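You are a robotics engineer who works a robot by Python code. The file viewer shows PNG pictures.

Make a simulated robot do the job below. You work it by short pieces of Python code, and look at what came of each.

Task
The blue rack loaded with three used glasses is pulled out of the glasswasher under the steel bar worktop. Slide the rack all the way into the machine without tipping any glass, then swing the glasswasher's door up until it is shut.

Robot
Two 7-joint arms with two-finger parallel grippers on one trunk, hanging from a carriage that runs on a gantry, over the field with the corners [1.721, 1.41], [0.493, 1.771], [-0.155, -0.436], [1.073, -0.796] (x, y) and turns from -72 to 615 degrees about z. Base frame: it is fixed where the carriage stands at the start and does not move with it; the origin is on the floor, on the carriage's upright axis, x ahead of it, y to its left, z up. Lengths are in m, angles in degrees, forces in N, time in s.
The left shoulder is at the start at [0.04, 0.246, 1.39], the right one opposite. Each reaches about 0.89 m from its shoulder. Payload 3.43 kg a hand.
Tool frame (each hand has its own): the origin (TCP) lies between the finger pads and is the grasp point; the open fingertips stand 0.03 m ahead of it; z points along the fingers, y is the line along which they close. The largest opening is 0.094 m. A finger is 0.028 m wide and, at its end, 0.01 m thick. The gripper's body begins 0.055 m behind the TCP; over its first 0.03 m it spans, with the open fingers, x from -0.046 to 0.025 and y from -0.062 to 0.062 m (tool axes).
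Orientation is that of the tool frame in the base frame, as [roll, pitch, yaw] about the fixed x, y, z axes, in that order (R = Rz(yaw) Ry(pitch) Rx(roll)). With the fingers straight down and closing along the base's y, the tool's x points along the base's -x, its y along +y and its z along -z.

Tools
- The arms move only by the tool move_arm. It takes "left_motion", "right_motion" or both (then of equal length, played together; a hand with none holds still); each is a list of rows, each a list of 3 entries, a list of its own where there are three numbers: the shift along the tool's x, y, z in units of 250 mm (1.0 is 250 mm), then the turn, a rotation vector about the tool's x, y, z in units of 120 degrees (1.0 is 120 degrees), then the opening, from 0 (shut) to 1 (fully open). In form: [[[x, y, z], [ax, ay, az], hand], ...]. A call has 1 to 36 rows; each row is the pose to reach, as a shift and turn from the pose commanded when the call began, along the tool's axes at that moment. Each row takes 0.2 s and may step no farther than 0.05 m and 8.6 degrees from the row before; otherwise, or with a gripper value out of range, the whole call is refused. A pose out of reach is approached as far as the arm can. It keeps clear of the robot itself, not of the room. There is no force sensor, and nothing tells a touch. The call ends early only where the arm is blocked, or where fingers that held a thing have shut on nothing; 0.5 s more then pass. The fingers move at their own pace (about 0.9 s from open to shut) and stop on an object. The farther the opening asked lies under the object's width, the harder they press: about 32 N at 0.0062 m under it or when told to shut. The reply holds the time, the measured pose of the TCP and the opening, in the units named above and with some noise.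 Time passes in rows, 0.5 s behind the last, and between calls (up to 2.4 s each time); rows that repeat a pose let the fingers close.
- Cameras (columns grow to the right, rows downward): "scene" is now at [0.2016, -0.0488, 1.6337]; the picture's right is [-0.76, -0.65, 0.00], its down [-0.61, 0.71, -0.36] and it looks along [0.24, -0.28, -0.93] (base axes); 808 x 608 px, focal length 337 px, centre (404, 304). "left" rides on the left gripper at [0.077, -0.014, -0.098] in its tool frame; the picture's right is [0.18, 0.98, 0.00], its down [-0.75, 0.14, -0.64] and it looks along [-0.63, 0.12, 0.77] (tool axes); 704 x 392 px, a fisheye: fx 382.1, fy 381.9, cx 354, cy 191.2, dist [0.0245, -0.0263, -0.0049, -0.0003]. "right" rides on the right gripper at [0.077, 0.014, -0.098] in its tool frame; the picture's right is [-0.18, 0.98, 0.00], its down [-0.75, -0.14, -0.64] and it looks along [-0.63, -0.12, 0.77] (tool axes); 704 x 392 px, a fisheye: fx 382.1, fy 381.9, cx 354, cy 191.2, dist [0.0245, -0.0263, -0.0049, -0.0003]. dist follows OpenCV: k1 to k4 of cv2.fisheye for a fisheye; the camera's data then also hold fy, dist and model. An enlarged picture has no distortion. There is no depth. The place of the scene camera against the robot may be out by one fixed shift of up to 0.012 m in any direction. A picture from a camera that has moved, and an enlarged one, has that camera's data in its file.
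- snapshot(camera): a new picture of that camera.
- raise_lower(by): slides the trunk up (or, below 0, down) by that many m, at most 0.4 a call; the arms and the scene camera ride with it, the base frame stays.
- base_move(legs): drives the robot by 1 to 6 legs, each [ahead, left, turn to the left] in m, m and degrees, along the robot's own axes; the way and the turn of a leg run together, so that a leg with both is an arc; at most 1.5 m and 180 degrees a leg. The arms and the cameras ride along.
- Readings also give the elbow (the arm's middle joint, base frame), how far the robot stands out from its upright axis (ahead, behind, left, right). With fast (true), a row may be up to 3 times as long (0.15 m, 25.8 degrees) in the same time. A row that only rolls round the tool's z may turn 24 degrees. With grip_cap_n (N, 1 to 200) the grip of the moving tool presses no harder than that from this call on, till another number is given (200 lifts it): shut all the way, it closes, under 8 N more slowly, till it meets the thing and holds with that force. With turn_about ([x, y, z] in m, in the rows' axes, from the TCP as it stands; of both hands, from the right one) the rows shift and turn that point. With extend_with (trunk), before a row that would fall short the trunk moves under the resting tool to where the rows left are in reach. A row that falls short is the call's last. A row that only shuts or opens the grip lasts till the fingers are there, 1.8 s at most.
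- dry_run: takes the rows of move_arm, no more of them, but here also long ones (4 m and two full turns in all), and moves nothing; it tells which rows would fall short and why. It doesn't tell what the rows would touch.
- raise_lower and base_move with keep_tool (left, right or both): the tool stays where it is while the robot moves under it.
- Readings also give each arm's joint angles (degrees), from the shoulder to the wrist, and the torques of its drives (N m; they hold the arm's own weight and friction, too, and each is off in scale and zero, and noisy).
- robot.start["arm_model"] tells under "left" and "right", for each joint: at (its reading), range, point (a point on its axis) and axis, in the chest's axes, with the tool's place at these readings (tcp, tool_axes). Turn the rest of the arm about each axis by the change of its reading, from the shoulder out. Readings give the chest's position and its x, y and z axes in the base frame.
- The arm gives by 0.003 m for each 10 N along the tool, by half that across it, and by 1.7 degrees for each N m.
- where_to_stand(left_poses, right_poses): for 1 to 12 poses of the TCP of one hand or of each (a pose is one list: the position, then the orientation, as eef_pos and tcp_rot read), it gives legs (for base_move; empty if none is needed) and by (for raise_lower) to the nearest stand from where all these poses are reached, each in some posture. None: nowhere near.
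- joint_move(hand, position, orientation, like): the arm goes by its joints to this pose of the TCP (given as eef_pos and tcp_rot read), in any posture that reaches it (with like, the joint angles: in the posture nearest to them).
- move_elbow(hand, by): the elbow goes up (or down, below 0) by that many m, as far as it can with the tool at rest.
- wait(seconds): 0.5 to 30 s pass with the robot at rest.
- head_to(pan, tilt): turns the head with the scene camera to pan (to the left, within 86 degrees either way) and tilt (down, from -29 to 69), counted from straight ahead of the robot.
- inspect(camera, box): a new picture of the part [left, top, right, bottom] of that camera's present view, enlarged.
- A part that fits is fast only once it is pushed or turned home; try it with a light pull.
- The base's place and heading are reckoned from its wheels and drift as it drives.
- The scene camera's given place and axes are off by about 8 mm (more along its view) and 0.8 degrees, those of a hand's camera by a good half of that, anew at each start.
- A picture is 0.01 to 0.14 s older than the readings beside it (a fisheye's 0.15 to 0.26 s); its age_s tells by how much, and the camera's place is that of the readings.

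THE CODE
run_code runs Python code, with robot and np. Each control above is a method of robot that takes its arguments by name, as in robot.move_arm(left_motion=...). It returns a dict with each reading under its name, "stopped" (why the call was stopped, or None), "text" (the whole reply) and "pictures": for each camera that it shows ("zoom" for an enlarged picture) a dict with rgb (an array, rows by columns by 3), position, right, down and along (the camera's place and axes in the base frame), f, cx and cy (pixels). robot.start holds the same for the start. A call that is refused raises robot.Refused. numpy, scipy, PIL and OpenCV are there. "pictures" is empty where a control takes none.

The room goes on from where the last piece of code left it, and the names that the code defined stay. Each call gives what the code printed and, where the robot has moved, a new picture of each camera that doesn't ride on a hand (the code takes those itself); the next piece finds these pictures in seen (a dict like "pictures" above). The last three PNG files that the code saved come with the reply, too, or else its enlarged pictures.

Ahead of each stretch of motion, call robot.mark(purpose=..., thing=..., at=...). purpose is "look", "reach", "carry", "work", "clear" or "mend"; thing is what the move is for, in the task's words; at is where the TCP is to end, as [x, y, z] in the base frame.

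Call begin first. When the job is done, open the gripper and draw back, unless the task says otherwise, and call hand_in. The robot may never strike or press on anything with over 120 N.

Request:
begin()

```text
The code runs in /workdir/runs/start0.
clock: 0.0
left_eef_pos: [0.464, 0.0086, 1.0103]
left_tcp_rot: [-180.0, 0.0, -180.0]
left_grip_width: 0.094
left_joint angles: [17.9, -8.1, -30.0, 94.6, 5.3, -114.2, 26.1]
left_joint torques: [12.8, -7.52, -0.44, 7.88, -0.03, 0.0, 0.01]
left_elbow: [0.1673, 0.1822, 1.0786]
right_eef_pos: [0.3767, -0.4733, 0.8271]
right_tcp_rot: [180.0, -0.1, -180.0]
right_grip_width: 0.0941
right_joint angles: [2.0, 1.3, 34.5, 87.2, -2.7, -89.6, -31.8]
right_joint torques: [9.72, 6.5, -0.62, 8.77, 0.08, 0.18, -0.14]
right_elbow: [0.0784, -0.273, 1.0509]
trunk travel left (down, up): [-0.543, 0.238]
robot x, y, heading: [-0.0038, -0.002, 0.2]
stands out: [0.515, 0.094, 0.311, 0.535]
chest position: [-0.0001, 0.0006, 1.3895]
chest axes: [[1.0, 0.0, 0.0], [0.0, 1.0, 0.0], [0.0, 0.0, 1.0]]
head pan, tilt: [-49.5, 68.8]
at 0 s; pictures: scene
```

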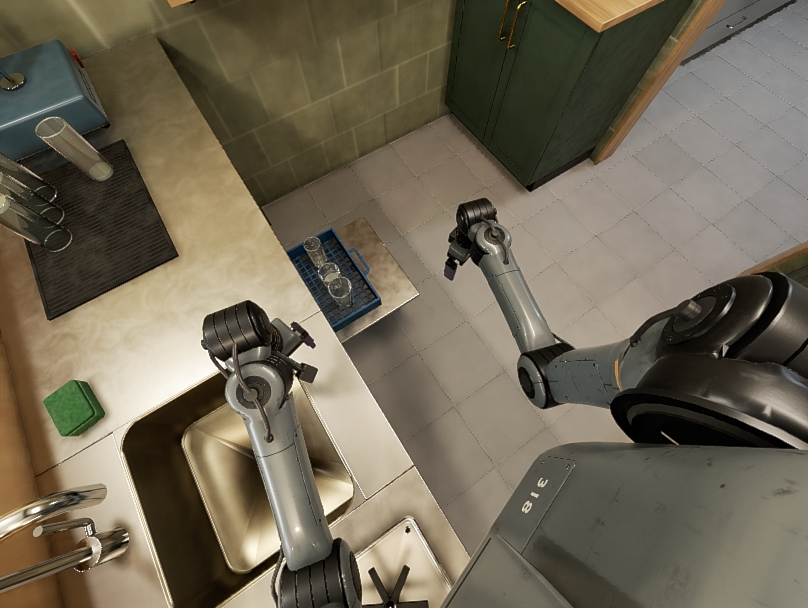

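```python
s=robot.start
print(s.keys())
for k,v in s.items():
    if k not in('pictures','text'): print(k,v)
p=s['pictures']['scene']
print({k:v for k,v in p.items() if k!='rgb'})
z=robot.inspect(camera='scene',box=[270,195,440,355])
z0=z['pictures']['zoom']
print({k:v for k,v in z0.items() if k!='rgb'}, z0['rgb'].shape)
```

```text
dict_keys(['stopped', 'text', 'clock', 'left_eef_pos', 'left_tcp_rot', 'left_grip_width', 'left_joint angles', 'left_joint torques', 'left_elbow', 'right_eef_pos', 'right_tcp_rot', 'right_grip_width', 'right_joint angles', 'right_joint torques', 'right_elbow', 'trunk travel left (down, up)', 'robot x, y, heading', 'stands out', 'chest position', 'chest axes', 'head pan, tilt', 'pictures', 'arm_model'])
stopped None
clock 0.0
left_eef_pos [0.464, 0.0086, 1.0103]
left_tcp_rot [-180.0, 0.0, -180.0]
left_grip_width 0.094
left_joint angles [17.9, -8.1, -30.0, 94.6, 5.3, -114.2, 26.1]
left_joint torques [12.8, -7.52, -0.44, 7.88, -0.03, 0.0, 0.01]
left_elbow [0.1673, 0.1822, 1.0786]
right_eef_pos [0.3767, -0.4733, 0.8271]
right_tcp_rot [180.0, -0.1, -180.0]
right_grip_width 0.0941
right_joint angles [2.0, 1.3, 34.5, 87.2, -2.7, -89.6, -31.8]
right_joint torques [9.72, 6.5, -0.62, 8.77, 0.08, 0.18, -0.14]
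right_elbow [0.0784, -0.273, 1.0509]
trunk travel left (down, up) [-0.543, 0.238]
robot x, y, heading [-0.0038, -0.002, 0.2]
stands out [0.515, 0.094, 0.311, 0.535]
chest position [-0.0001, 0.0006, 1.3895]
chest axes [[1.0, 0.0, 0.0], [0.0, 1.0, 0.0], [0.0, 0.0, 1.0]]
head pan, tilt [-49.5, 68.8]
arm_model {'left': {'at': [17.94, -8.12, -30.04, 94.59, 5.29, -114.2, 26.12], 'range': [[-66.0, 170.0], [-23.0, 147.0], [-147.0, 147.0], [2.0, 144.0], [-84.0, 84.0], [-115.0, 115.0], [-172.0, 172.0]], 'point': [[0.04, 0.1732, 0.0], [0.04, 0.2462, 0.0], [0.071, 0.2318, -0.0957], [0.1684, 0.1828, -0.3086], [0.3992, 0.0406, -0.2216], [0.4632, 0.0092, -0.1895], [0.4632, 0.0092, -0.2445]], 'axis': [[0.0, -1.0, 0.0], [0.9514, 0.0, 0.3081], [-0.305, 0.1413, 0.9418], [-0.5139, -0.857, -0.0378], [-0.3682, 0.1805, 0.9121], [-0.4402, -0.8979, 0.0], [-0.0001, 0.0, 1.0]], 'slides': [False, False, False, False, False, False, False], 'tcp': [0.4632, 0.0092, -0.3795], 'tool_axes': [[-1.0, 0.0, -0.0001], [0.0, 1.0, 0.0], [0.0001, 0.0, -1.0]]}, 'right': {'at': [1.99, 1.33, 34.49, 87.17, -2.69, -89.56, -31.8], 'range': [[-66.0, 170.0], [-23.0, 147.0], [-147.0, 147.0], [2.0, 144.0], [-84.0, 84.0], [-115.0, 115.0], [-172.0, 172.0]], 'point': [[0.04, -0.1732, 0.0], [0.04, -0.2462, 0.0], [0.0435, -0.2485, -0.1015], [0.0775, -0.2717, -0.3372], [0.3106, -0.432, -0.3706], [0.377, -0.4732, -0.3712], [0.377, -0.4731, -0.4262]], 'axis': [[0.0, -1.0, 0.0], [-0.9994, 0.0, -0.0348], [0.0348, -0.0232, -0.9991], [-0.5666, -0.824, -0.0006], [-0.006, 0.0048, -1.0], [-0.5273, -0.8497, -0.0009], [0.0006, 0.0007, -1.0]], 'slides': [False, False, False, False, False, False, False], 'tcp': [0.3771, -0.473, -0.5612], 'tool_axes': [[-1.0, 0.0004, -0.0006], [0.0004, 1.0, 0.0007], [0.0006, 0.0007, -1.0]]}}
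{'position': array([ 0.2016, -0.0488,  1.6337]), 'right': array([-0.7606, -0.6493,  0.    ]), 'down': array([-0.6052,  0.7089, -0.3624]), 'along': array([ 0.2353, -0.2756, -0.932 ]), 'f': 337.4, 'cx': 404.0, 'cy': 304.0, 'age_s': 0.018}
{'position': array([ 0.2016, -0.0488,  1.6337]), 'right': array([-0.7606, -0.6493,  0.    ]), 'down': array([-0.6052,  0.7089, -0.3624]), 'along': array([ 0.2353, -0.2756, -0.932 ]), 'f': 1282.0, 'cx': 590.2, 'cy': 414.2, 'age_s': 0.018} (608, 808, 3)
at 0 s; pictures: 002_zoom.png
```

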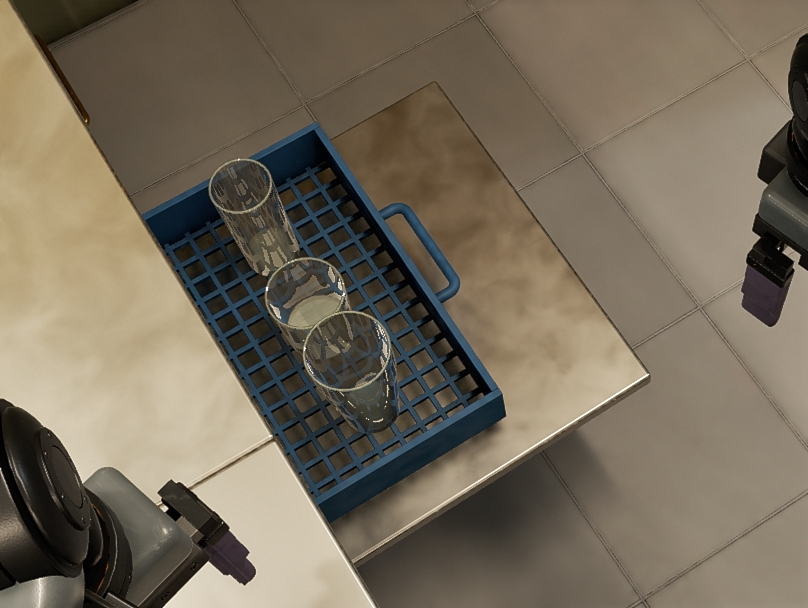

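```python
from PIL import Image
import cv2
def save(p,name,scale=1):
    im=Image.fromarray(p['rgb'] if isinstance(p,dict) else p)
    if scale!=1: im=im.resize((int(im.width*scale),int(im.height*scale)),Image.LANCZOS)
    im.save(name)
def meta(p): return {k:v for k,v in p.items() if k!='rgb'}
r0=robot.snapshot(camera='right')['pictures']['right']
l0=robot.snapshot(camera='left')['pictures']['left']
s0=robot.start['pictures']['scene']
print(meta(r0));print(meta(l0))
save(r0,'r0.png',1.5);save(l0,'l0.png',1.5);save(s0,'s0.png',2)
```

```text
{'position': array([ 0.2993, -0.4573,  0.9259]), 'right': array([ 0.1845,  0.9828, -0.0011]), 'down': array([ 0.7532, -0.1407,  0.6426]), 'along': array([ 0.6314, -0.1194, -0.7662]), 'f': 382.1, 'cx': 354.0, 'cy': 191.2, 'fy': 381.9, 'dist': array([ 0.0245, -0.0263, -0.0049, -0.0003]), 'model': 'fisheye', 'age_s': 0.243}
{'position': array([ 0.3863, -0.006 ,  1.107 ]), 'right': array([-1.843e-01,  9.829e-01,  3.000e-04]), 'down': array([0.7539, 0.1412, 0.6417]), 'along': array([ 0.6306,  0.1184, -0.7671]), 'f': 382.1, 'cx': 354.0, 'cy': 191.2, 'fy': 381.9, 'dist': array([ 0.0245, -0.0263, -0.0049, -0.0003]), 'model': 'fisheye', 'age_s': 0.241}
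at 0 s; pictures: r0.png, l0.png, s0.png
```

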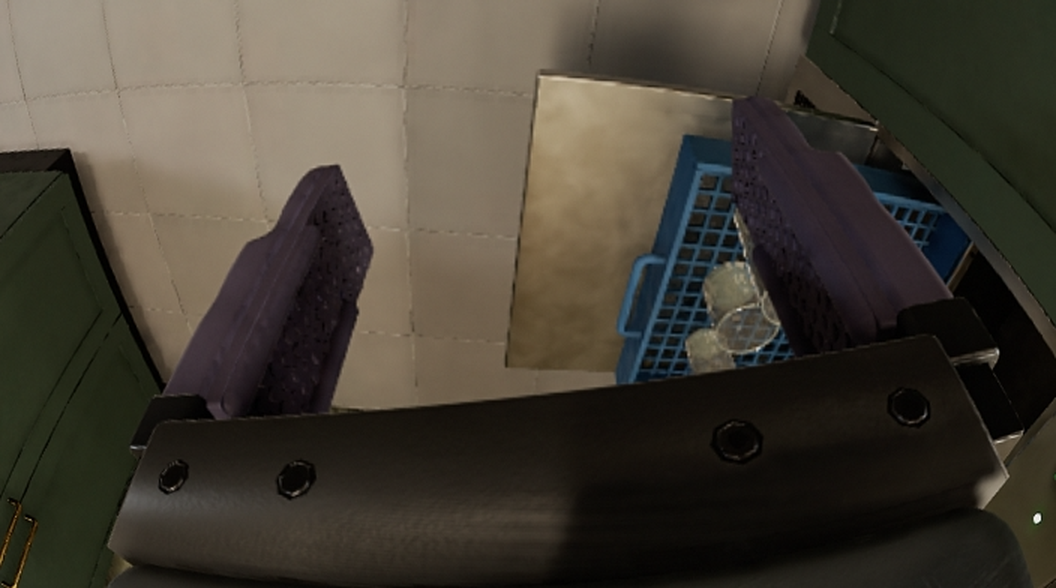

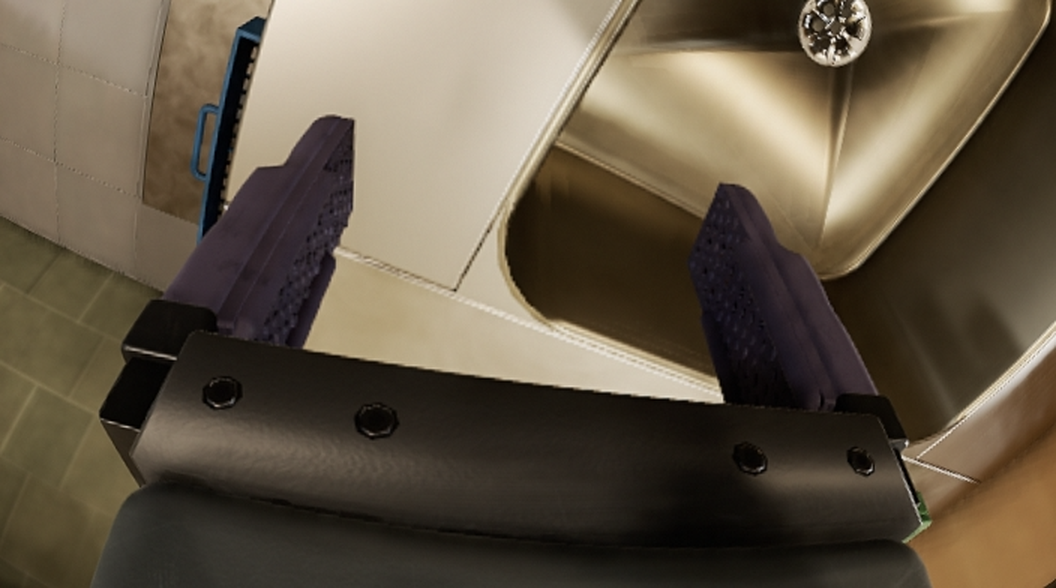

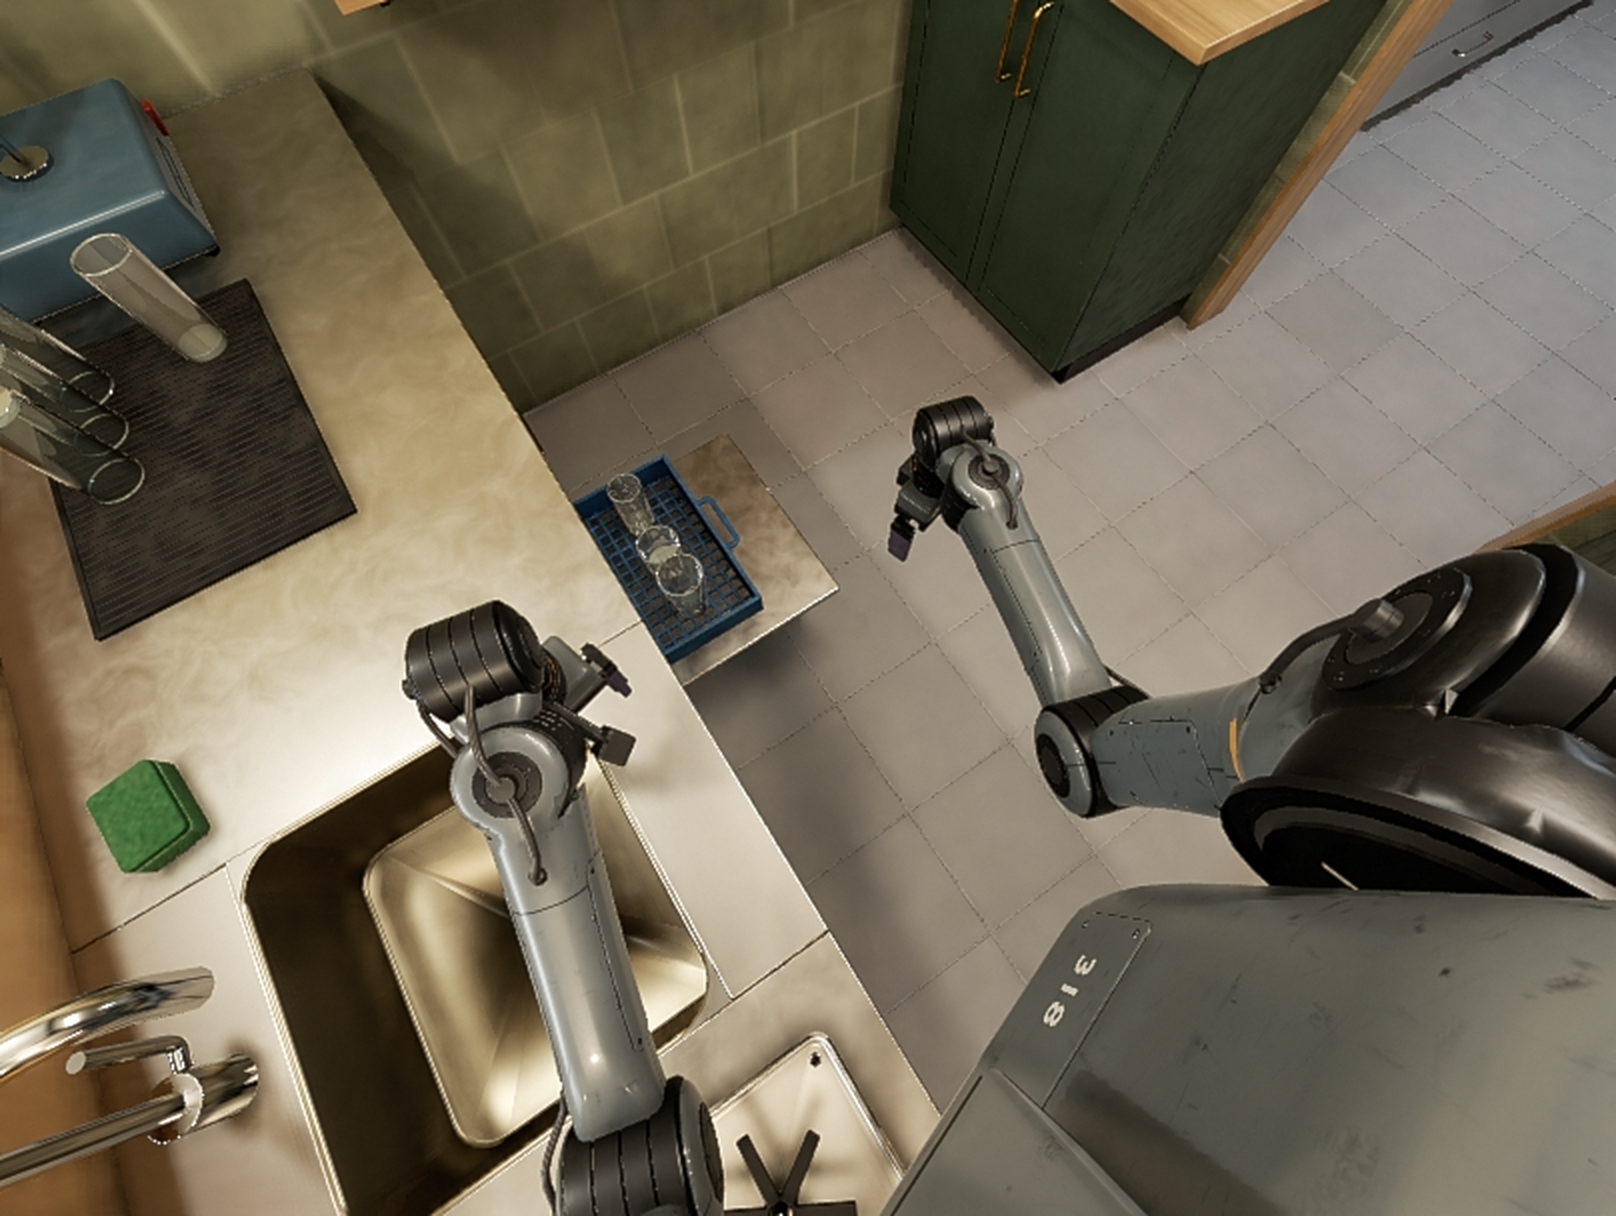

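```python
zr=robot.inspect(camera='right',box=[320,20,680,290])['pictures']['zoom']
zl=robot.inspect(camera='left',box=[50,0,250,170])['pictures']['zoom']
print(meta(zr),zr['rgb'].shape);print(meta(zl),zl['rgb'].shape)
save(zr,'zr.png',2);save(zl,'zl.png',2);save(z0,'z0.png',2)
```

```text
{'position': array([ 0.2993, -0.4573,  0.9259]), 'right': array([ 0.1845,  0.9828, -0.0011]), 'down': array([ 0.7532, -0.1407,  0.6426]), 'along': array([ 0.6314, -0.1194, -0.7662]), 'f': 509.6, 'cx': 48.3, 'cy': 432.6, 'age_s': 0.243} (704, 704, 3)
{'position': array([ 0.3863, -0.006 ,  1.107 ]), 'right': array([-1.843e-01,  9.829e-01,  3.000e-04]), 'down': array([0.7539, 0.1412, 0.6417]), 'along': array([ 0.6306,  0.1184, -0.7671]), 'f': 794.6, 'cx': 925.4, 'cy': 665.7, 'age_s': 0.241} (704, 704, 3)
at 0 s; pictures: zr.png, zl.png, z0.png
```

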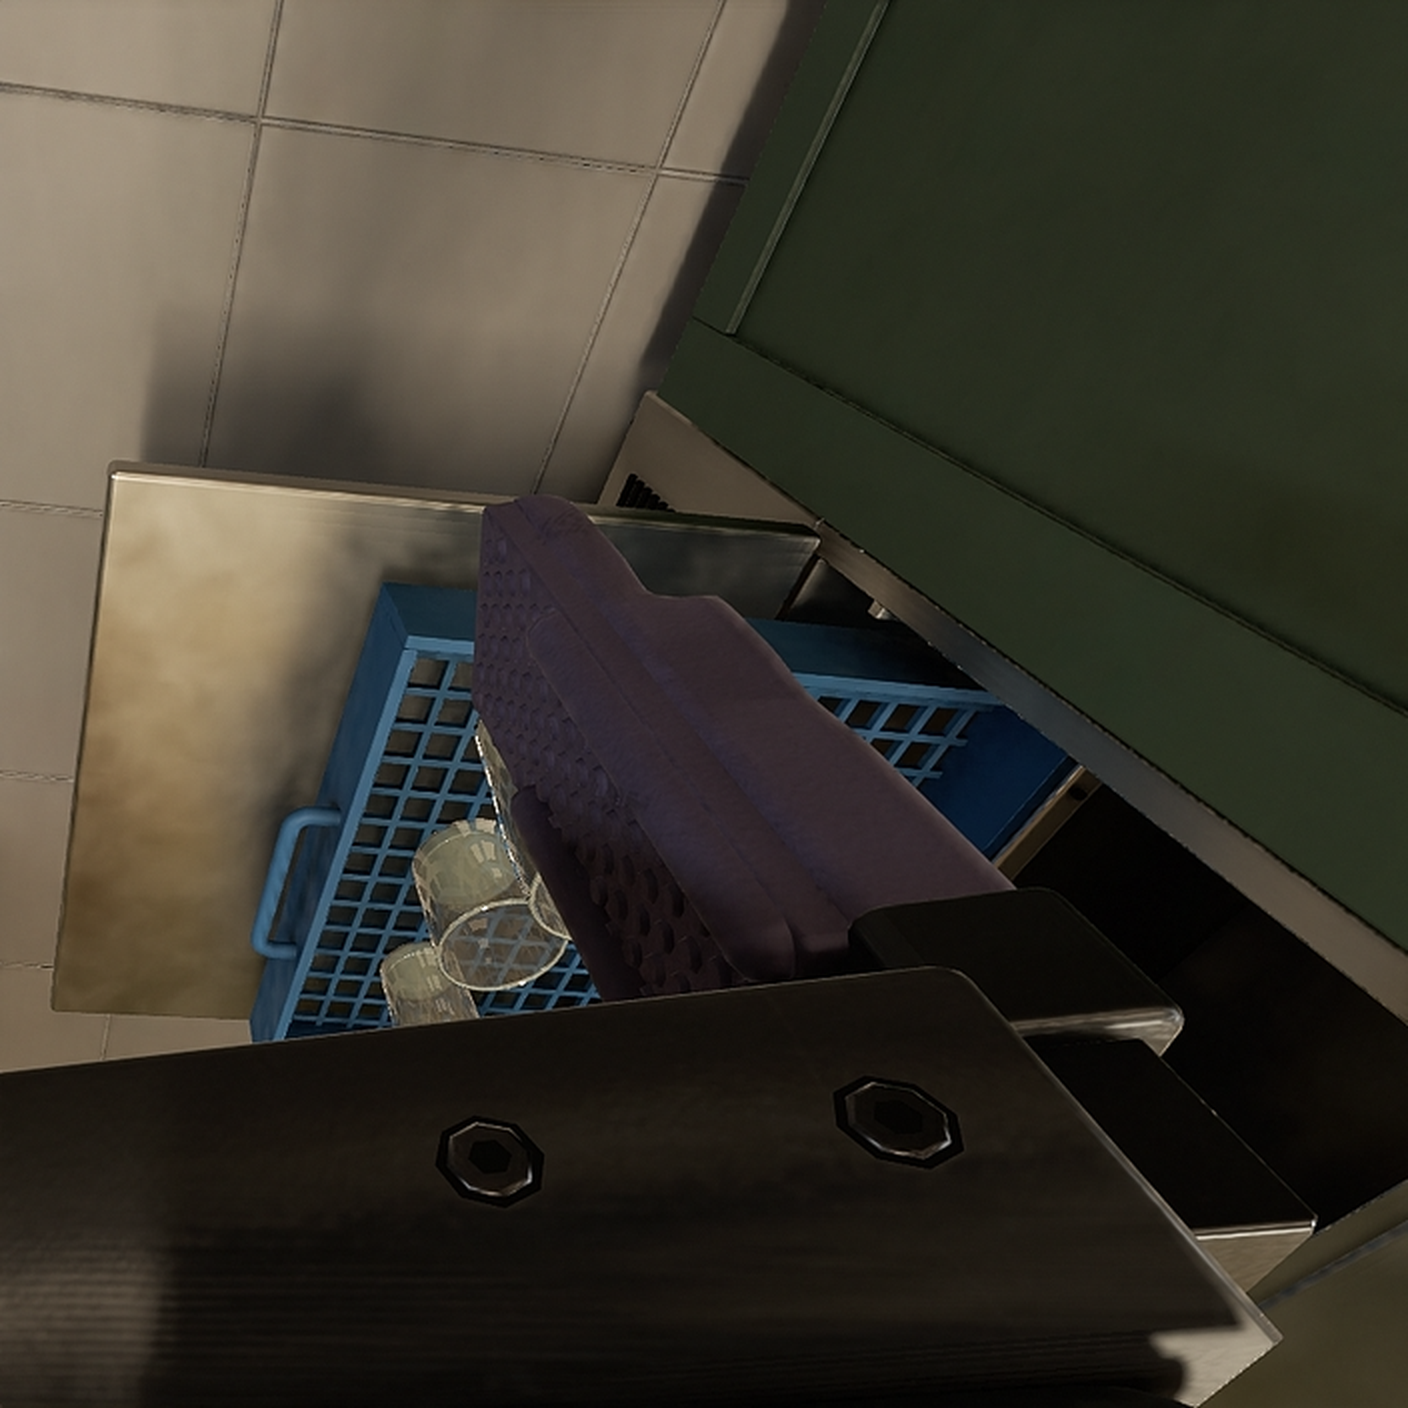

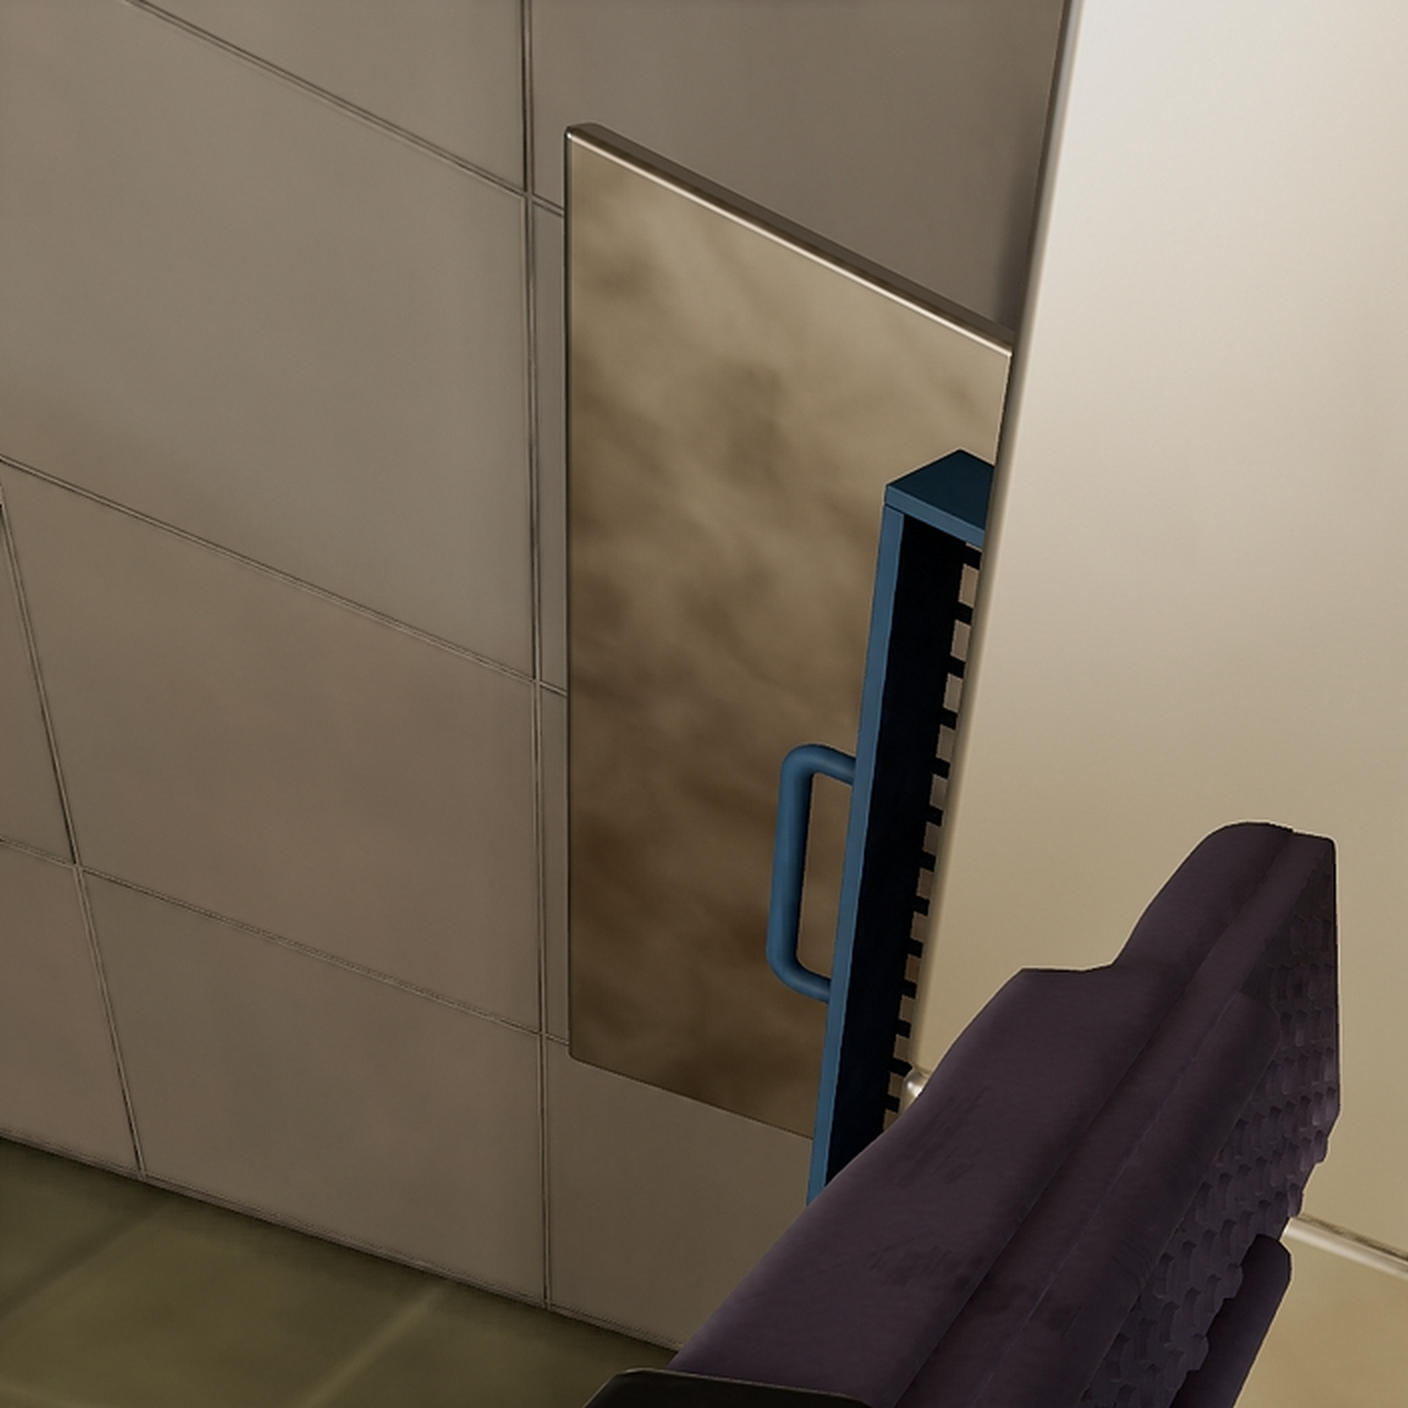

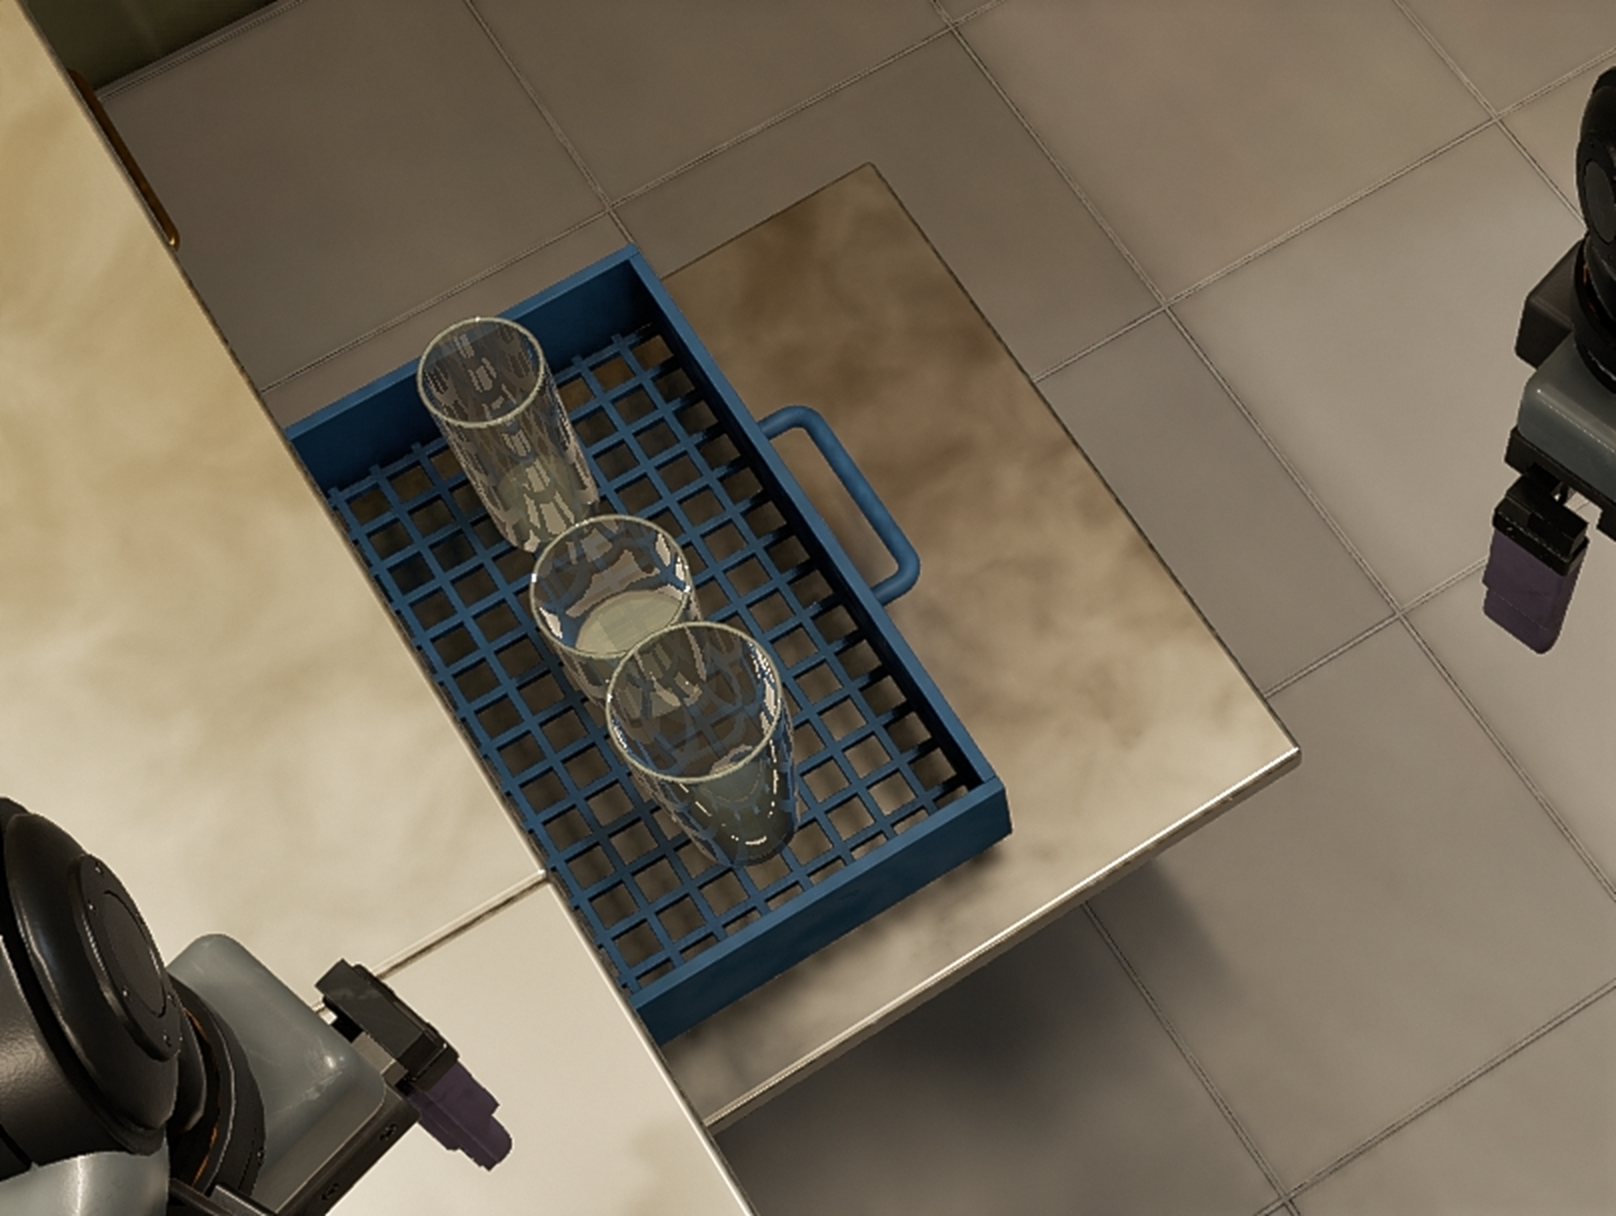

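```python
np.set_printoptions(precision=4,suppress=True,linewidth=160)
def ray(p,u,v,sc=1):
    u=(u+0.5)/sc-0.5 if sc!=1 else u; v=(v+0.5)/sc-0.5 if sc!=1 else v
    x=(u-p['cx'])/p['f']; y=(v-p['cy'])/p.get('fy',p['f'])
    if p.get('model')=='fisheye':
        td=np.hypot(x,y); th=td; k=p['dist']
        for _ in range(20):
            th=td/(1+k[0]*th**2+k[1]*th**4+k[2]*th**6+k[3]*th**8)
        d=np.array([np.sin(th)*x/td,np.sin(th)*y/td,np.cos(th)])
    else: d=np.array([x,y,1.])
    d=d[0]*np.array(p['right'])+d[1]*np.array(p['down'])+d[2]*np.array(p['along'])
    return np.array(p['position']),d/np.linalg.norm(d)
def tri(rays):
    A=np.zeros((3,3));b=np.zeros(3)
    for o,d in rays:
        M=np.eye(3)-np.outer(d,d);A+=M;b+=M@o
    X=np.linalg.solve(A,b)
    return X,[round(float(np.linalg.norm(np.cross(X-o,d))),4) for o,d in rays]
def onz(r,z):
    o,d=r; return o+d*(z-o[2])/d[2]
def proj(p,X):
    d=np.array(X)-p['position']; c=np.array([d@p['right'],d@p['down'],d@p['along']])
    if p.get('model')=='fisheye':
        r=np.hypot(c[0],c[1]);th=np.arctan2(r,c[2]);k=p['dist']
        td=th*(1+k[0]*th**2+k[1]*th**4+k[2]*th**6+k[3]*th**8)
        return np.array([p['cx']+p['f']*td*c[0]/r,p['cy']+p['fy']*td*c[1]/r])
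    return np.array([p['cx']+p['f']*c[0]/c[2],p['cy']+p['f']*c[1]/c[2]])
pts={'door_near':[(z0,1296,748),(zr,113,474),(zl,569,134)],
'door_far':[(z0,868,163),(zr,53,1008),(zl,572,1056)],
'rack_near_top':[(z0,1002,785),(zr,408,637),(zl,887,487)],
'rack_near_bot':[(z0,1012,831),(zr,385,584),(zl,961,450)],
'h_near':[(z0,908,572),(zr,294,819),(zl,800,760)],
'h_far':[(z0,801,417),(zr,261,945),(zl,783,970)],
'tile1':[(z0,1400,614),(zl,529,196)],
'tile2':[(z0,1166,305),(zl,537,683)],
'tile3':[(z0,953,27),(zl,543,1034)],
'seam':[(z0,547,874),(zl,912,1080)],
}
P={}
for k,v in pts.items():
    rs=[ray(p,u,w,2) for p,u,w in v]
    P[k],e=tri(rs);print(k,P[k],e, tri(rs[1:])[0] if len(rs)>2 else [onz(r,0) for r in rs])
```

```text
door_near [ 0.5103 -0.4954  0.3332] [0.0147, 0.0123, 0.0088] [ 0.5105 -0.489   0.3278]
door_far [ 0.96   -0.6306  0.3216] [0.0128, 0.0117, 0.0053] [ 0.9582 -0.623   0.3221]
rack_near_top [ 0.5875 -0.3489  0.4339] [0.0136, 0.0097, 0.0093] [ 0.5901 -0.3424  0.4267]
rack_near_bot [ 0.586  -0.348   0.3723] [0.0146, 0.0099, 0.0103] [ 0.5891 -0.3412  0.3633]
h_near [ 0.7141 -0.4144  0.4143] [0.0117, 0.0094, 0.0074] [ 0.7165 -0.4091  0.4097]
h_far [ 0.8217 -0.4449  0.4149] [0.0123, 0.0099, 0.007] [ 0.8242 -0.4393  0.4109]
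tile1 [ 0.6328 -0.8108 -0.1258] [0.0001, 0.0001] [array([ 0.6021, -0.7564,  0.    ]), array([ 0.6076, -0.7287,  0.    ])]
tile2 [ 0.9456 -0.8973 -0.1133] [0.0038, 0.0038] [array([ 0.8935, -0.8422,  0.    ]), array([ 0.8973, -0.8149,  0.    ])]
tile3 [ 1.2421 -0.9714 -0.0868] [0.0058, 0.0058] [array([ 1.1838, -0.9261, -0.    ]), array([ 1.1857, -0.9005,  0.    ])]
seam [ 0.5326 -0.127   0.8935] [0.0058, 0.0058] [array([ 0.9201, -0.2274,  0.    ]), array([ 1.1762, -0.6237,  0.    ])]
at 0 s; pictures: none, as the robot has not moved
```

```python
from scipy.spatial.transform import Rotation as Rot
from scipy.optimize import least_squares
ang=np.arctan2(1.771+0.436,0.493+0.155)-np.pi/2
print(np.degrees(ang))
RW=Rot.from_euler('z',ang).as_matrix()   # room -> base
def toR(X): return RW.T@np.array(X)
def toB(X): return RW@np.array(X)
for c in [[1.721, 1.41], [0.493, 1.771], [-0.155, -0.436], [1.073, -0.796]]: print(toR(c+[0]))
for k in P: print(k,toR(P[k]))
print('wall foot',[toR(onz(ray(s0,u,v,2),0)) for u,v in [(530,412),(700,326),(897,228)]], toR(onz(ray(zl,548,1308,2),0)),toR(onz(ray(zl,143,1181,2),0)))
print('cab foot',[toR(onz(ray(s0,u,v,2),0)) for u,v in [(1062,383),(1190,328)]])
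print('hinge corner',toR(onz(ray(zr,820,540,2),0.328)))
print('machine foot',toR(onz(ray(zr,650,392,2),0.0)),toR(onz(ray(zr,600,500,2),0.0)))
print('tiles r',[toR(onz(ray(zr,u,v,2),0)) for u,v in [(260,121),(660,170),(205,467),(540,492),(100,513),(70,777),(50,966),(106,1040)]])
print('tiles l',[toR(onz(ray(zl,u,v,2),0)) for u,v in [(529,196),(537,683),(543,1034),(77,868)]])
print('tiles s',[toR(onz(ray(z0,u,v,2),0)) for u,v in [(1400,614),(1166,305),(953,27),(609,209),(1285,1200),(1495,119)]])
print('counter edge',[toR(onz(ray(s0,u,v,2),0.9)) for u,v in [(311,68),(642,621),(831,932),(940,1112)]])
```

```text
-16.36283163824009
[1.2541 1.8377 0.    ]
[-0.0259  1.8382  0.    ]
[-0.0259 -0.462   0.    ]
[ 1.2538 -0.4615  0.    ]
door_near [ 0.6292 -0.3316  0.3332]
door_far [ 1.0988 -0.3346  0.3216]
rack_near_top [ 0.662  -0.1693  0.4339]
rack_near_bot [ 0.6603 -0.1688  0.3723]
h_near [ 0.8019 -0.1965  0.4143]
h_far [ 0.9138 -0.1954  0.4149]
tile1 [ 0.8356 -0.5997 -0.1258]
tile2 [ 1.1601 -0.5946 -0.1133]
tile3 [ 1.4654 -0.5821 -0.0868]
seam [0.5469 0.0282 0.8935]
wall foot [array([1.7023, 0.008 , 0.    ]), array([ 1.7106, -0.5698,  0.    ]), array([ 1.7153, -1.3267,  0.    ])] [ 1.7024 -0.5307  0.    ] [ 1.7014 -0.832   0.    ]
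cab foot [array([ 0.93  , -1.3661, -0.    ]), array([ 0.8734, -1.837 ,  0.    ])]
hinge corner [0.6159 0.1033 0.328 ]
machine foot [0.6167 0.1384 0.    ] [0.71   0.1344 0.    ]
tiles r [array([ 0.4658, -0.2301,  0.    ]), array([0.4651, 0.0758, 0.    ]), array([ 0.7169, -0.2285,  0.    ]), array([0.7084, 0.0773, 0.    ]), array([ 0.7676, -0.3175,  0.    ]), array([ 1.0645, -0.3205,  0.    ]), array([ 1.3632, -0.3216,  0.    ]), array([ 1.5008, -0.2343,  0.    ])]
tiles l [array([ 0.7883, -0.528 ,  0.    ]), array([ 1.0905, -0.5291,  0.    ]), array([ 1.3914, -0.53  ,  0.    ]), array([ 1.3912, -0.8306,  0.    ])]
tiles s [array([ 0.7908, -0.5561,  0.    ]), array([ 1.0946, -0.5564,  0.    ]), array([ 1.3967, -0.555 , -0.    ]), array([ 1.3953, -0.2505,  0.    ]), array([ 0.4864, -0.2528,  0.    ]), array([ 1.096, -0.858,  0.   ])]
counter edge [array([1.7297, 0.0224, 0.9   ]), array([0.5385, 0.0239, 0.9   ]), array([0.1482, 0.0221, 0.9   ]), array([-0.028 ,  0.0216,  0.9   ])]
at 0 s; pictures: none, as the robot has not moved
```

```python
def corr(p,dr,dt):
    q=dict(p); M=np.array([p['right'],p['down'],p['along']]).T
    M2=M@Rot.from_rotvec(dr).as_matrix()
    q['right'],q['down'],q['along']=M2.T; q['position']=p['position']+M@dt
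    return q
camid={id(z0):0,id(s0):0,id(zr):1,id(zl):2}
names=list(pts)
def res(x):
    C=x[:18].reshape(3,6); X=x[18:18+3*len(names)].reshape(-1,3); u0,n0,T=x[-3:]
    out=[]
    for i,(sr,st) in enumerate([(0.5,0.008),(0.3,0.003),(0.3,0.003)]):
        out+=list(C[i,:3]/np.radians(sr))+list(C[i,3:]/st)
    cc=lambda p: corr(p,C[camid[id(p)],:3],C[camid[id(p)],3:])
    for k,Xk in zip(names,X):
        for p,u,v in pts[k]:
            o,d=ray(cc(p),u,v,2); w=toB(Xk)-o
            out+=list(np.cross(w/np.linalg.norm(w),d)/(0.002 if k!='seam' else 0.006))
    for p,u,v,i,j in [(z0,1400,614,0,0),(z0,1166,305,1,0),(z0,953,27,2,0),(z0,609,209,2,1),(z0,1285,1200,-1,1),(z0,1495,119,1,-1),(zl,529,196,0,0),(zl,537,683,1,0),(zl,543,1034,2,0),(zl,77,868,2,-1),(zr,260,121,-1,1),(zr,660,170,-1,2),(zr,205,467,None,1),(zr,540,492,None,2),(zr,100,513,0,None),(zr,70,777,1,None),(zr,50,966,2,None),(zr,106,1040,None,1)]:
        Y=toR(onz(ray(cc(p),u,v,2),0))
        if i is not None: out.append((Y[0]-u0-i*T)/0.003)
        if j is not None: out.append((Y[1]-n0-j*T)/0.003)
    D=dict(zip(names,X))
    out+=list((D['door_near']-D['door_far'])[1:]/0.002)+list((D['h_near']-D['h_far'])[1:]/0.002)+list((D['rack_near_top']-D['rack_near_bot'])[:2]/0.001)
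    return np.array(out)
x0=np.r_[np.zeros(18),np.concatenate([toR(P[k]) for k in names]),0.79,-0.53,0.3]
sol=least_squares(res,x0); C0=sol.x[:18].reshape(3,6)
print(sol.cost,np.degrees(C0[:,:3]),C0[:,3:],sol.x[-3:])
for k,X in zip(names,sol.x[18:-3].reshape(-1,3)): print(k,X)
zrc=corr(zr,C0[1,:3],C0[1,3:])
zd=sol.x[20]
print('hinge',toR(onz(ray(zrc,820,540,2),zd)))
def onplane(r,ax,val):
    o,d=toR(r[0]),toR(r[1]); return o+d*(val-o[ax])/d[ax]
print('door lower edge',onplane(ray(zrc,118,461,2),0,sol.x[18]),onplane(ray(corr(zl,C0[2,:3],C0[2,3:]),592,123,2),0,sol.x[18]))
print('rack back top',[onplane(ray(zrc,u,v,2),2,sol.x[26]) for u,v in [(1078,765),(995,860)]])
print('frame',[onplane(ray(zrc,u,v,2),0,sol.x[18]) for u,v in [(820,520),(1408,955),(650,392)]])
```

```text
9.085387536982571 [[-0.5153 -0.2201  0.2778]
 [-0.4806 -0.1329 -0.3189]
 [ 0.3156 -0.0825  0.0158]] [[-0.0049  0.0027 -0.0044]
 [-0.0002  0.0014  0.0029]
 [ 0.0004 -0.0021 -0.0022]] [ 0.7784 -0.5339  0.3019]
door_near [ 0.6262 -0.3276  0.3342]
door_far [ 1.0844 -0.3278  0.3345]
rack_near_top [ 0.6608 -0.1657  0.431 ]
rack_near_bot [ 0.6606 -0.1654  0.3668]
h_near [ 0.7984 -0.1932  0.4167]
h_far [ 0.9096 -0.1922  0.4172]
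tile1 [ 0.7815 -0.5363 -0.0051]
tile2 [ 1.0841 -0.5367 -0.0044]
tile3 [ 1.3811 -0.5346 -0.0001]
seam [0.5309 0.0366 0.9139]
hinge [0.6202 0.0953 0.3342]
door lower edge [ 0.6262 -0.3245  0.3103] [ 0.6262 -0.3316  0.3118]
rack back top [array([0.6996, 0.2461, 0.431 ]), array([0.7724, 0.2466, 0.431 ])]
frame [array([0.6262, 0.1293, 0.2799]), array([0.6262, 0.127 , 0.6703]), array([ 0.6262,  0.1341, -0.0001])]
at 0 s; pictures: none, as the robot has not moved
```

```python
AM=robot.start['arm_model']
def fk(hand,q):
    m=AM[hand]; R=np.eye(3); t=np.zeros(3); ps=[];axs=[]
    for i in range(7):
        p=np.array(m['point'][i]); a=np.array(m['axis'][i]); a=a/np.linalg.norm(a)
        ps.append(R@p+t); axs.append(R@a)
        Ri=cv2.Rodrigues(a*np.radians(q[i]-m['at'][i]))[0]
        t=R@(p-Ri@p)+t; R=R@Ri
    return R@np.array(m['tcp'])+t, R@np.array(m['tool_axes']).T, np.array(ps), np.array(axs)
def ik(hand,p,R,q0,w=0.002):
    rg=np.array(AM[hand]['range']); mid=rg.mean(1); half=(rg[:,1]-rg[:,0])/2
    def f(q):
        pp,RR,_,_=fk(hand,q)
        return np.r_[(pp-p)*10,cv2.Rodrigues(RR@R.T)[0].ravel()*2,0.02*((q-mid)/half)**3,w*np.radians(q-q0)]
    s=least_squares(f,np.clip(q0,rg[:,0]+1,rg[:,1]-1),bounds=(rg[:,0],rg[:,1]),max_nfev=60)
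    return s.x,np.linalg.norm(s.fun[:6]),np.min(half-abs(s.x-mid))
def toolR(pitch,roll=0,yaw=0):
    # room frame; z along +n pitched down, x (camera side) up for roll 0
    z=np.array([0,np.cos(np.radians(pitch)),-np.sin(np.radians(pitch))]); x=np.array([0,np.sin(np.radians(pitch)),np.cos(np.radians(pitch))])
    return Rot.from_euler('z',yaw,degrees=True).as_matrix()@np.array([x,np.cross(z,x),z]).T@Rot.from_euler('z',roll,degrees=True).as_matrix()
uc=0.855
poses=[([uc,-0.26,0.44],toolR(30)),([uc,-0.05,0.43],toolR(30)),([uc,0.12,0.43],toolR(30)),([uc,-0.39,0.30],toolR(20)),([uc,-0.31,0.28],toolR(20)),([uc,-0.22,0.58],toolR(20)),([uc,0.05,0.70],toolR(15))]
def test(hand,st,poses,verbose=False):
    u,n,psi,zc=st; Rc=Rot.from_euler('z',psi,degrees=True).as_matrix(); c=np.array([u,n,zc])
    q=np.array([-10,20,0,80,0,30,0.]); out=[]
    for p,R in poses:
        q,e,m=ik(hand,Rc.T@(np.array(p)-c),Rc.T@R,q); out.append((e,m))
        if verbose: print(np.round(q),round(e,3),round(m),'elbow',Rc@fk(hand,q)[2][3]+c)
    out=np.array(out); return round(out[:,0].max(),3),round(out[:,1].min())
for psi in [16,35,50,70,90]:
  for du in [-0.3,-0.15,0]:
    for zc in [0.88,0.96]:
        u=uc+du-0.04*np.cos(np.radians(psi))+0.246*np.sin(np.radians(psi))
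        print(psi,du,zc,round(u,2),test('left',(u,-0.45,psi,zc),poses))
```

```text
16 -0.3 0.88 0.58 (np.float64(2.384), 0)
16 -0.3 0.96 0.58 (np.float64(2.023), 0)
16 -0.15 0.88 0.73 (np.float64(3.373), 0)
16 -0.15 0.96 0.73 (np.float64(2.878), 0)
16 0 0.88 0.88 (np.float64(0.938), 0)
16 0 0.96 0.88 (np.float64(0.851), 0)
35 -0.3 0.88 0.66 (np.float64(1.25), 0)
35 -0.3 0.96 0.66 (np.float64(1.949), 0)
35 -0.15 0.88 0.81 (np.float64(1.008), 0)
35 -0.15 0.96 0.81 (np.float64(0.729), 0)
35 0 0.88 0.96 (np.float64(0.875), 0)
35 0 0.96 0.96 (np.float64(0.523), 0)
50 -0.3 0.88 0.72 (np.float64(1.115), 0)
50 -0.3 0.96 0.72 (np.float64(1.972), 0)
50 -0.15 0.88 0.87 (np.float64(0.862), 0)
50 -0.15 0.96 0.87 (np.float64(0.595), 0)
50 0 0.88 1.02 (np.float64(0.737), 0)
50 0 0.96 1.02 (np.float64(0.23), 0)
70 -0.3 0.88 0.77 (np.float64(0.908), 0)
70 -0.3 0.96 0.77 (np.float64(2.027), 0)
70 -0.15 0.88 0.92 (np.float64(0.712), 0)
70 -0.15 0.96 0.92 (np.float64(0.397), 0)
70 0 0.88 1.07 (np.float64(0.331), 0)
70 0 0.96 1.07 (np.float64(0.001), 3)
90 -0.3 0.88 0.8 (np.float64(0.945), 0)
90 -0.3 0.96 0.8 (np.float64(1.977), 0)
90 -0.15 0.88 0.95 (np.float64(0.706), 0)
90 -0.15 0.96 0.95 (np.float64(0.364), 0)
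90 0 0.88 1.1 (np.float64(0.259), 0)
90 0 0.96 1.1 (np.float64(0.0), 4)
at 0 s; pictures: none, as the robot has not moved
```

```python
for hand,sg in [('left',1),('right',-1)]:
 for psi in [60,75,90,110]:
  for du in [0,0.1]:
    for zc in [0.96,1.0]:
        u=uc+sg*du-0.04*np.cos(np.radians(psi))+sg*0.246*np.sin(np.radians(psi))
        print(hand,psi,du,zc,round(u,2),test(hand,(u,-0.45,psi,zc),poses))
test('right',(0.6,-0.45,90,0.98),poses,True)
```

```text
left 60 0 0.96 1.05 (np.float64(0.049), 0)
left 60 0 1.0 1.05 (np.float64(0.001), 1)
left 60 0.1 0.96 1.15 (np.float64(0.449), 0)
left 60 0.1 1.0 1.15 (np.float64(0.167), 0)
left 75 0 0.96 1.08 (np.float64(0.001), 4)
left 75 0 1.0 1.08 (np.float64(0.0), 9)
left 75 0.1 0.96 1.18 (np.float64(0.001), 0)
left 75 0.1 1.0 1.18 (np.float64(0.0), 2)
left 90 0 0.96 1.1 (np.float64(0.0), 4)
left 90 0 1.0 1.1 (np.float64(0.0), 9)
left 90 0.1 0.96 1.2 (np.float64(0.0), 8)
left 90 0.1 1.0 1.2 (np.float64(0.0), 13)
left 110 0 0.96 1.1 (np.float64(0.0), 6)
left 110 0 1.0 1.1 (np.float64(0.0), 10)
left 110 0.1 0.96 1.2 (np.float64(0.0), 14)
left 110 0.1 1.0 1.2 (np.float64(0.0), 21)
right 60 0 0.96 0.62 (np.float64(0.0), 8)
right 60 0 1.0 0.62 (np.float64(0.0), 12)
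right 60 0.1 0.96 0.52 (np.float64(0.0), 16)
right 60 0.1 1.0 0.52 (np.float64(0.0), 23)
right 75 0 0.96 0.61 (np.float64(0.0), 5)
right 75 0 1.0 0.61 (np.float64(0.0), 10)
right 75 0.1 0.96 0.51 (np.float64(0.0), 13)
right 75 0.1 1.0 0.51 (np.float64(0.0), 21)
right 90 0 0.96 0.61 (np.float64(0.001), 4)
right 90 0 1.0 0.61 (np.float64(0.0), 9)
right 90 0.1 0.96 0.51 (np.float64(0.0), 8)
right 90 0.1 1.0 0.51 (np.float64(0.0), 13)
right 110 0 0.96 0.64 (np.float64(0.001), 3)
right 110 0 1.0 0.64 (np.float64(0.001), 6)
right 110 0.1 0.96 0.54 (np.float64(0.137), 0)
right 110 0.1 1.0 0.54 (np.float64(0.001), 0)
[ -33.   45.  -60.  107.   63.   -6. -150.] 0.0 21 elbow [ 1.0684 -0.5378  0.7563]
[   6.   47.  -76.   97.   51.  -28. -133.] 0.0 33 elbow [ 1.0733 -0.3759  0.729 ]
[  31.   39.  -83.   76.   29.  -31. -112.] 0.0 55 elbow [ 1.0357 -0.2622  0.7392]
[ -37.   10.  -36.   47.   60.   45. -132.] 0.0 24 elbow [ 0.8853 -0.5902  0.6941]
[ -27.   11.  -42.   45.   58.   37. -132.] 0.0 26 elbow [ 0.8928 -0.5445  0.671 ]
[ -41.   53.  -54.  131.   67.   -3. -164.] 0.0 8 elbow [ 1.1001 -0.5436  0.7972]
[  20.   60.  -67.  127.   51.  -44. -144.] 0.0 17 elbow [ 1.1256 -0.3311  0.8025]
at 0 s; pictures: none, as the robot has not moved
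```

```python
poses=[([uc,-0.30,0.46],toolR(22,90)),([uc,-0.205,0.42],toolR(22,90)),([uc,0.14,0.42],toolR(22,90)),([uc,-0.39,0.40],toolR(22,90)),([uc,-0.39,0.29],toolR(15,90)),([uc,-0.31,0.28],toolR(15,90)),([uc,-0.22,0.56],toolR(15,90)),([uc,-0.1,0.68],toolR(15,90)),([uc,0.06,0.71],toolR(15,90))]
for psi in [55,65,75]:
 for n in [-0.45,-0.41]:
  for u in [0.44,0.5]:
    for zc in [0.96,1.0]:
        print(psi,n,u,zc,test('right',(u,n,psi,zc),poses))
test('right',(0.48,-0.44,65,0.99),poses,True)
Rdown=Rot.from_euler('xyz',[180,0,180],degrees=True).as_matrix()
for p in [[0.2,0.25,-0.6],[0.22,0.2,-0.55],[0.25,0.22,-0.5]]:
    q,e,m=ik('left',np.array(p),Rdown,np.array(AM['left']['at'])); print(q.round(),e,m,fk('left',q)[2][3])
```

```text
55 -0.45 0.44 0.96 (np.float64(0.815), 0)
55 -0.45 0.44 1.0 (np.float64(0.543), 0)
55 -0.45 0.5 0.96 (np.float64(0.951), 0)
55 -0.45 0.5 1.0 (np.float64(0.67), 0)
55 -0.41 0.44 0.96 (np.float64(0.001), 19)
55 -0.41 0.44 1.0 (np.float64(0.525), 0)
55 -0.41 0.5 0.96 (np.float64(0.0), 14)
55 -0.41 0.5 1.0 (np.float64(0.651), 0)
65 -0.45 0.44 0.96 (np.float64(0.0), 18)
65 -0.45 0.44 1.0 (np.float64(0.561), 0)
65 -0.45 0.5 0.96 (np.float64(0.0), 13)
65 -0.45 0.5 1.0 (np.float64(0.676), 0)
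65 -0.41 0.44 0.96 (np.float64(0.0), 14)
65 -0.41 0.44 1.0 (np.float64(0.0), 19)
65 -0.41 0.5 0.96 (np.float64(0.0), 9)
65 -0.41 0.5 1.0 (np.float64(0.0), 14)
75 -0.45 0.44 0.96 (np.float64(0.0), 13)
75 -0.45 0.44 1.0 (np.float64(0.001), 18)
75 -0.45 0.5 0.96 (np.float64(0.0), 8)
75 -0.45 0.5 1.0 (np.float64(0.0), 14)
75 -0.41 0.44 0.96 (np.float64(0.0), 9)
75 -0.41 0.44 1.0 (np.float64(0.001), 15)
75 -0.41 0.5 0.96 (np.float64(0.0), 4)
75 -0.41 0.5 1.0 (np.float64(0.0), 10)
[-32.  54. -39. 103.  30.  12. -56.] 0.0 34 elbow [ 0.9171 -0.705   0.7949]
[-21.  39. -33.  92.  13.  10. -63.] 0.0 45 elbow [ 0.8684 -0.6578  0.723 ]
[ 36.   1. -47.  21.   3.  16. -59.] 0.001 19 elbow [ 0.7995 -0.3038  0.7295]
[-24.  54. -63.  85.  50.  22. -45.] 0.0 34 elbow [ 0.9202 -0.6877  0.7818]
[-19.  24. -38.  41.  32.  57. -52.] 0.0 39 elbow [ 0.7951 -0.6328  0.6826]
[-12.  21. -38.  40.  23.  53. -58.] 0.0 38 elbow [ 0.7969 -0.5898  0.6689]
[ -6.  66. -67. 116.  44.  -1. -50.] 0.0 28 elbow [ 0.9881 -0.6373  0.8253]
[ 11.  65. -58. 126.  25. -22. -44.] 0.0 18 elbow [ 1.0093 -0.589   0.8302]
[ 28.  43. -51. 107.   2. -28. -40.] 0.0 37 elbow [ 0.9724 -0.4665  0.7655]
[-36.   9.   1. 112. -29. -74.  33.] 0.0008242237898914884 30.289039730731005 [-0.1297  0.3007 -0.2898]
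[-32.  10. -21. 119.  38. -85. -15.] 0.00013579136576941195 25.32948530087441 [-0.1117  0.2918 -0.3011]
[-27.  16. -21. 125.  39. -95. -13.] 0.00015417162994848133 19.301846252920114 [-0.082   0.3261 -0.3074]
at 0 s; pictures: none, as the robot has not moved
```

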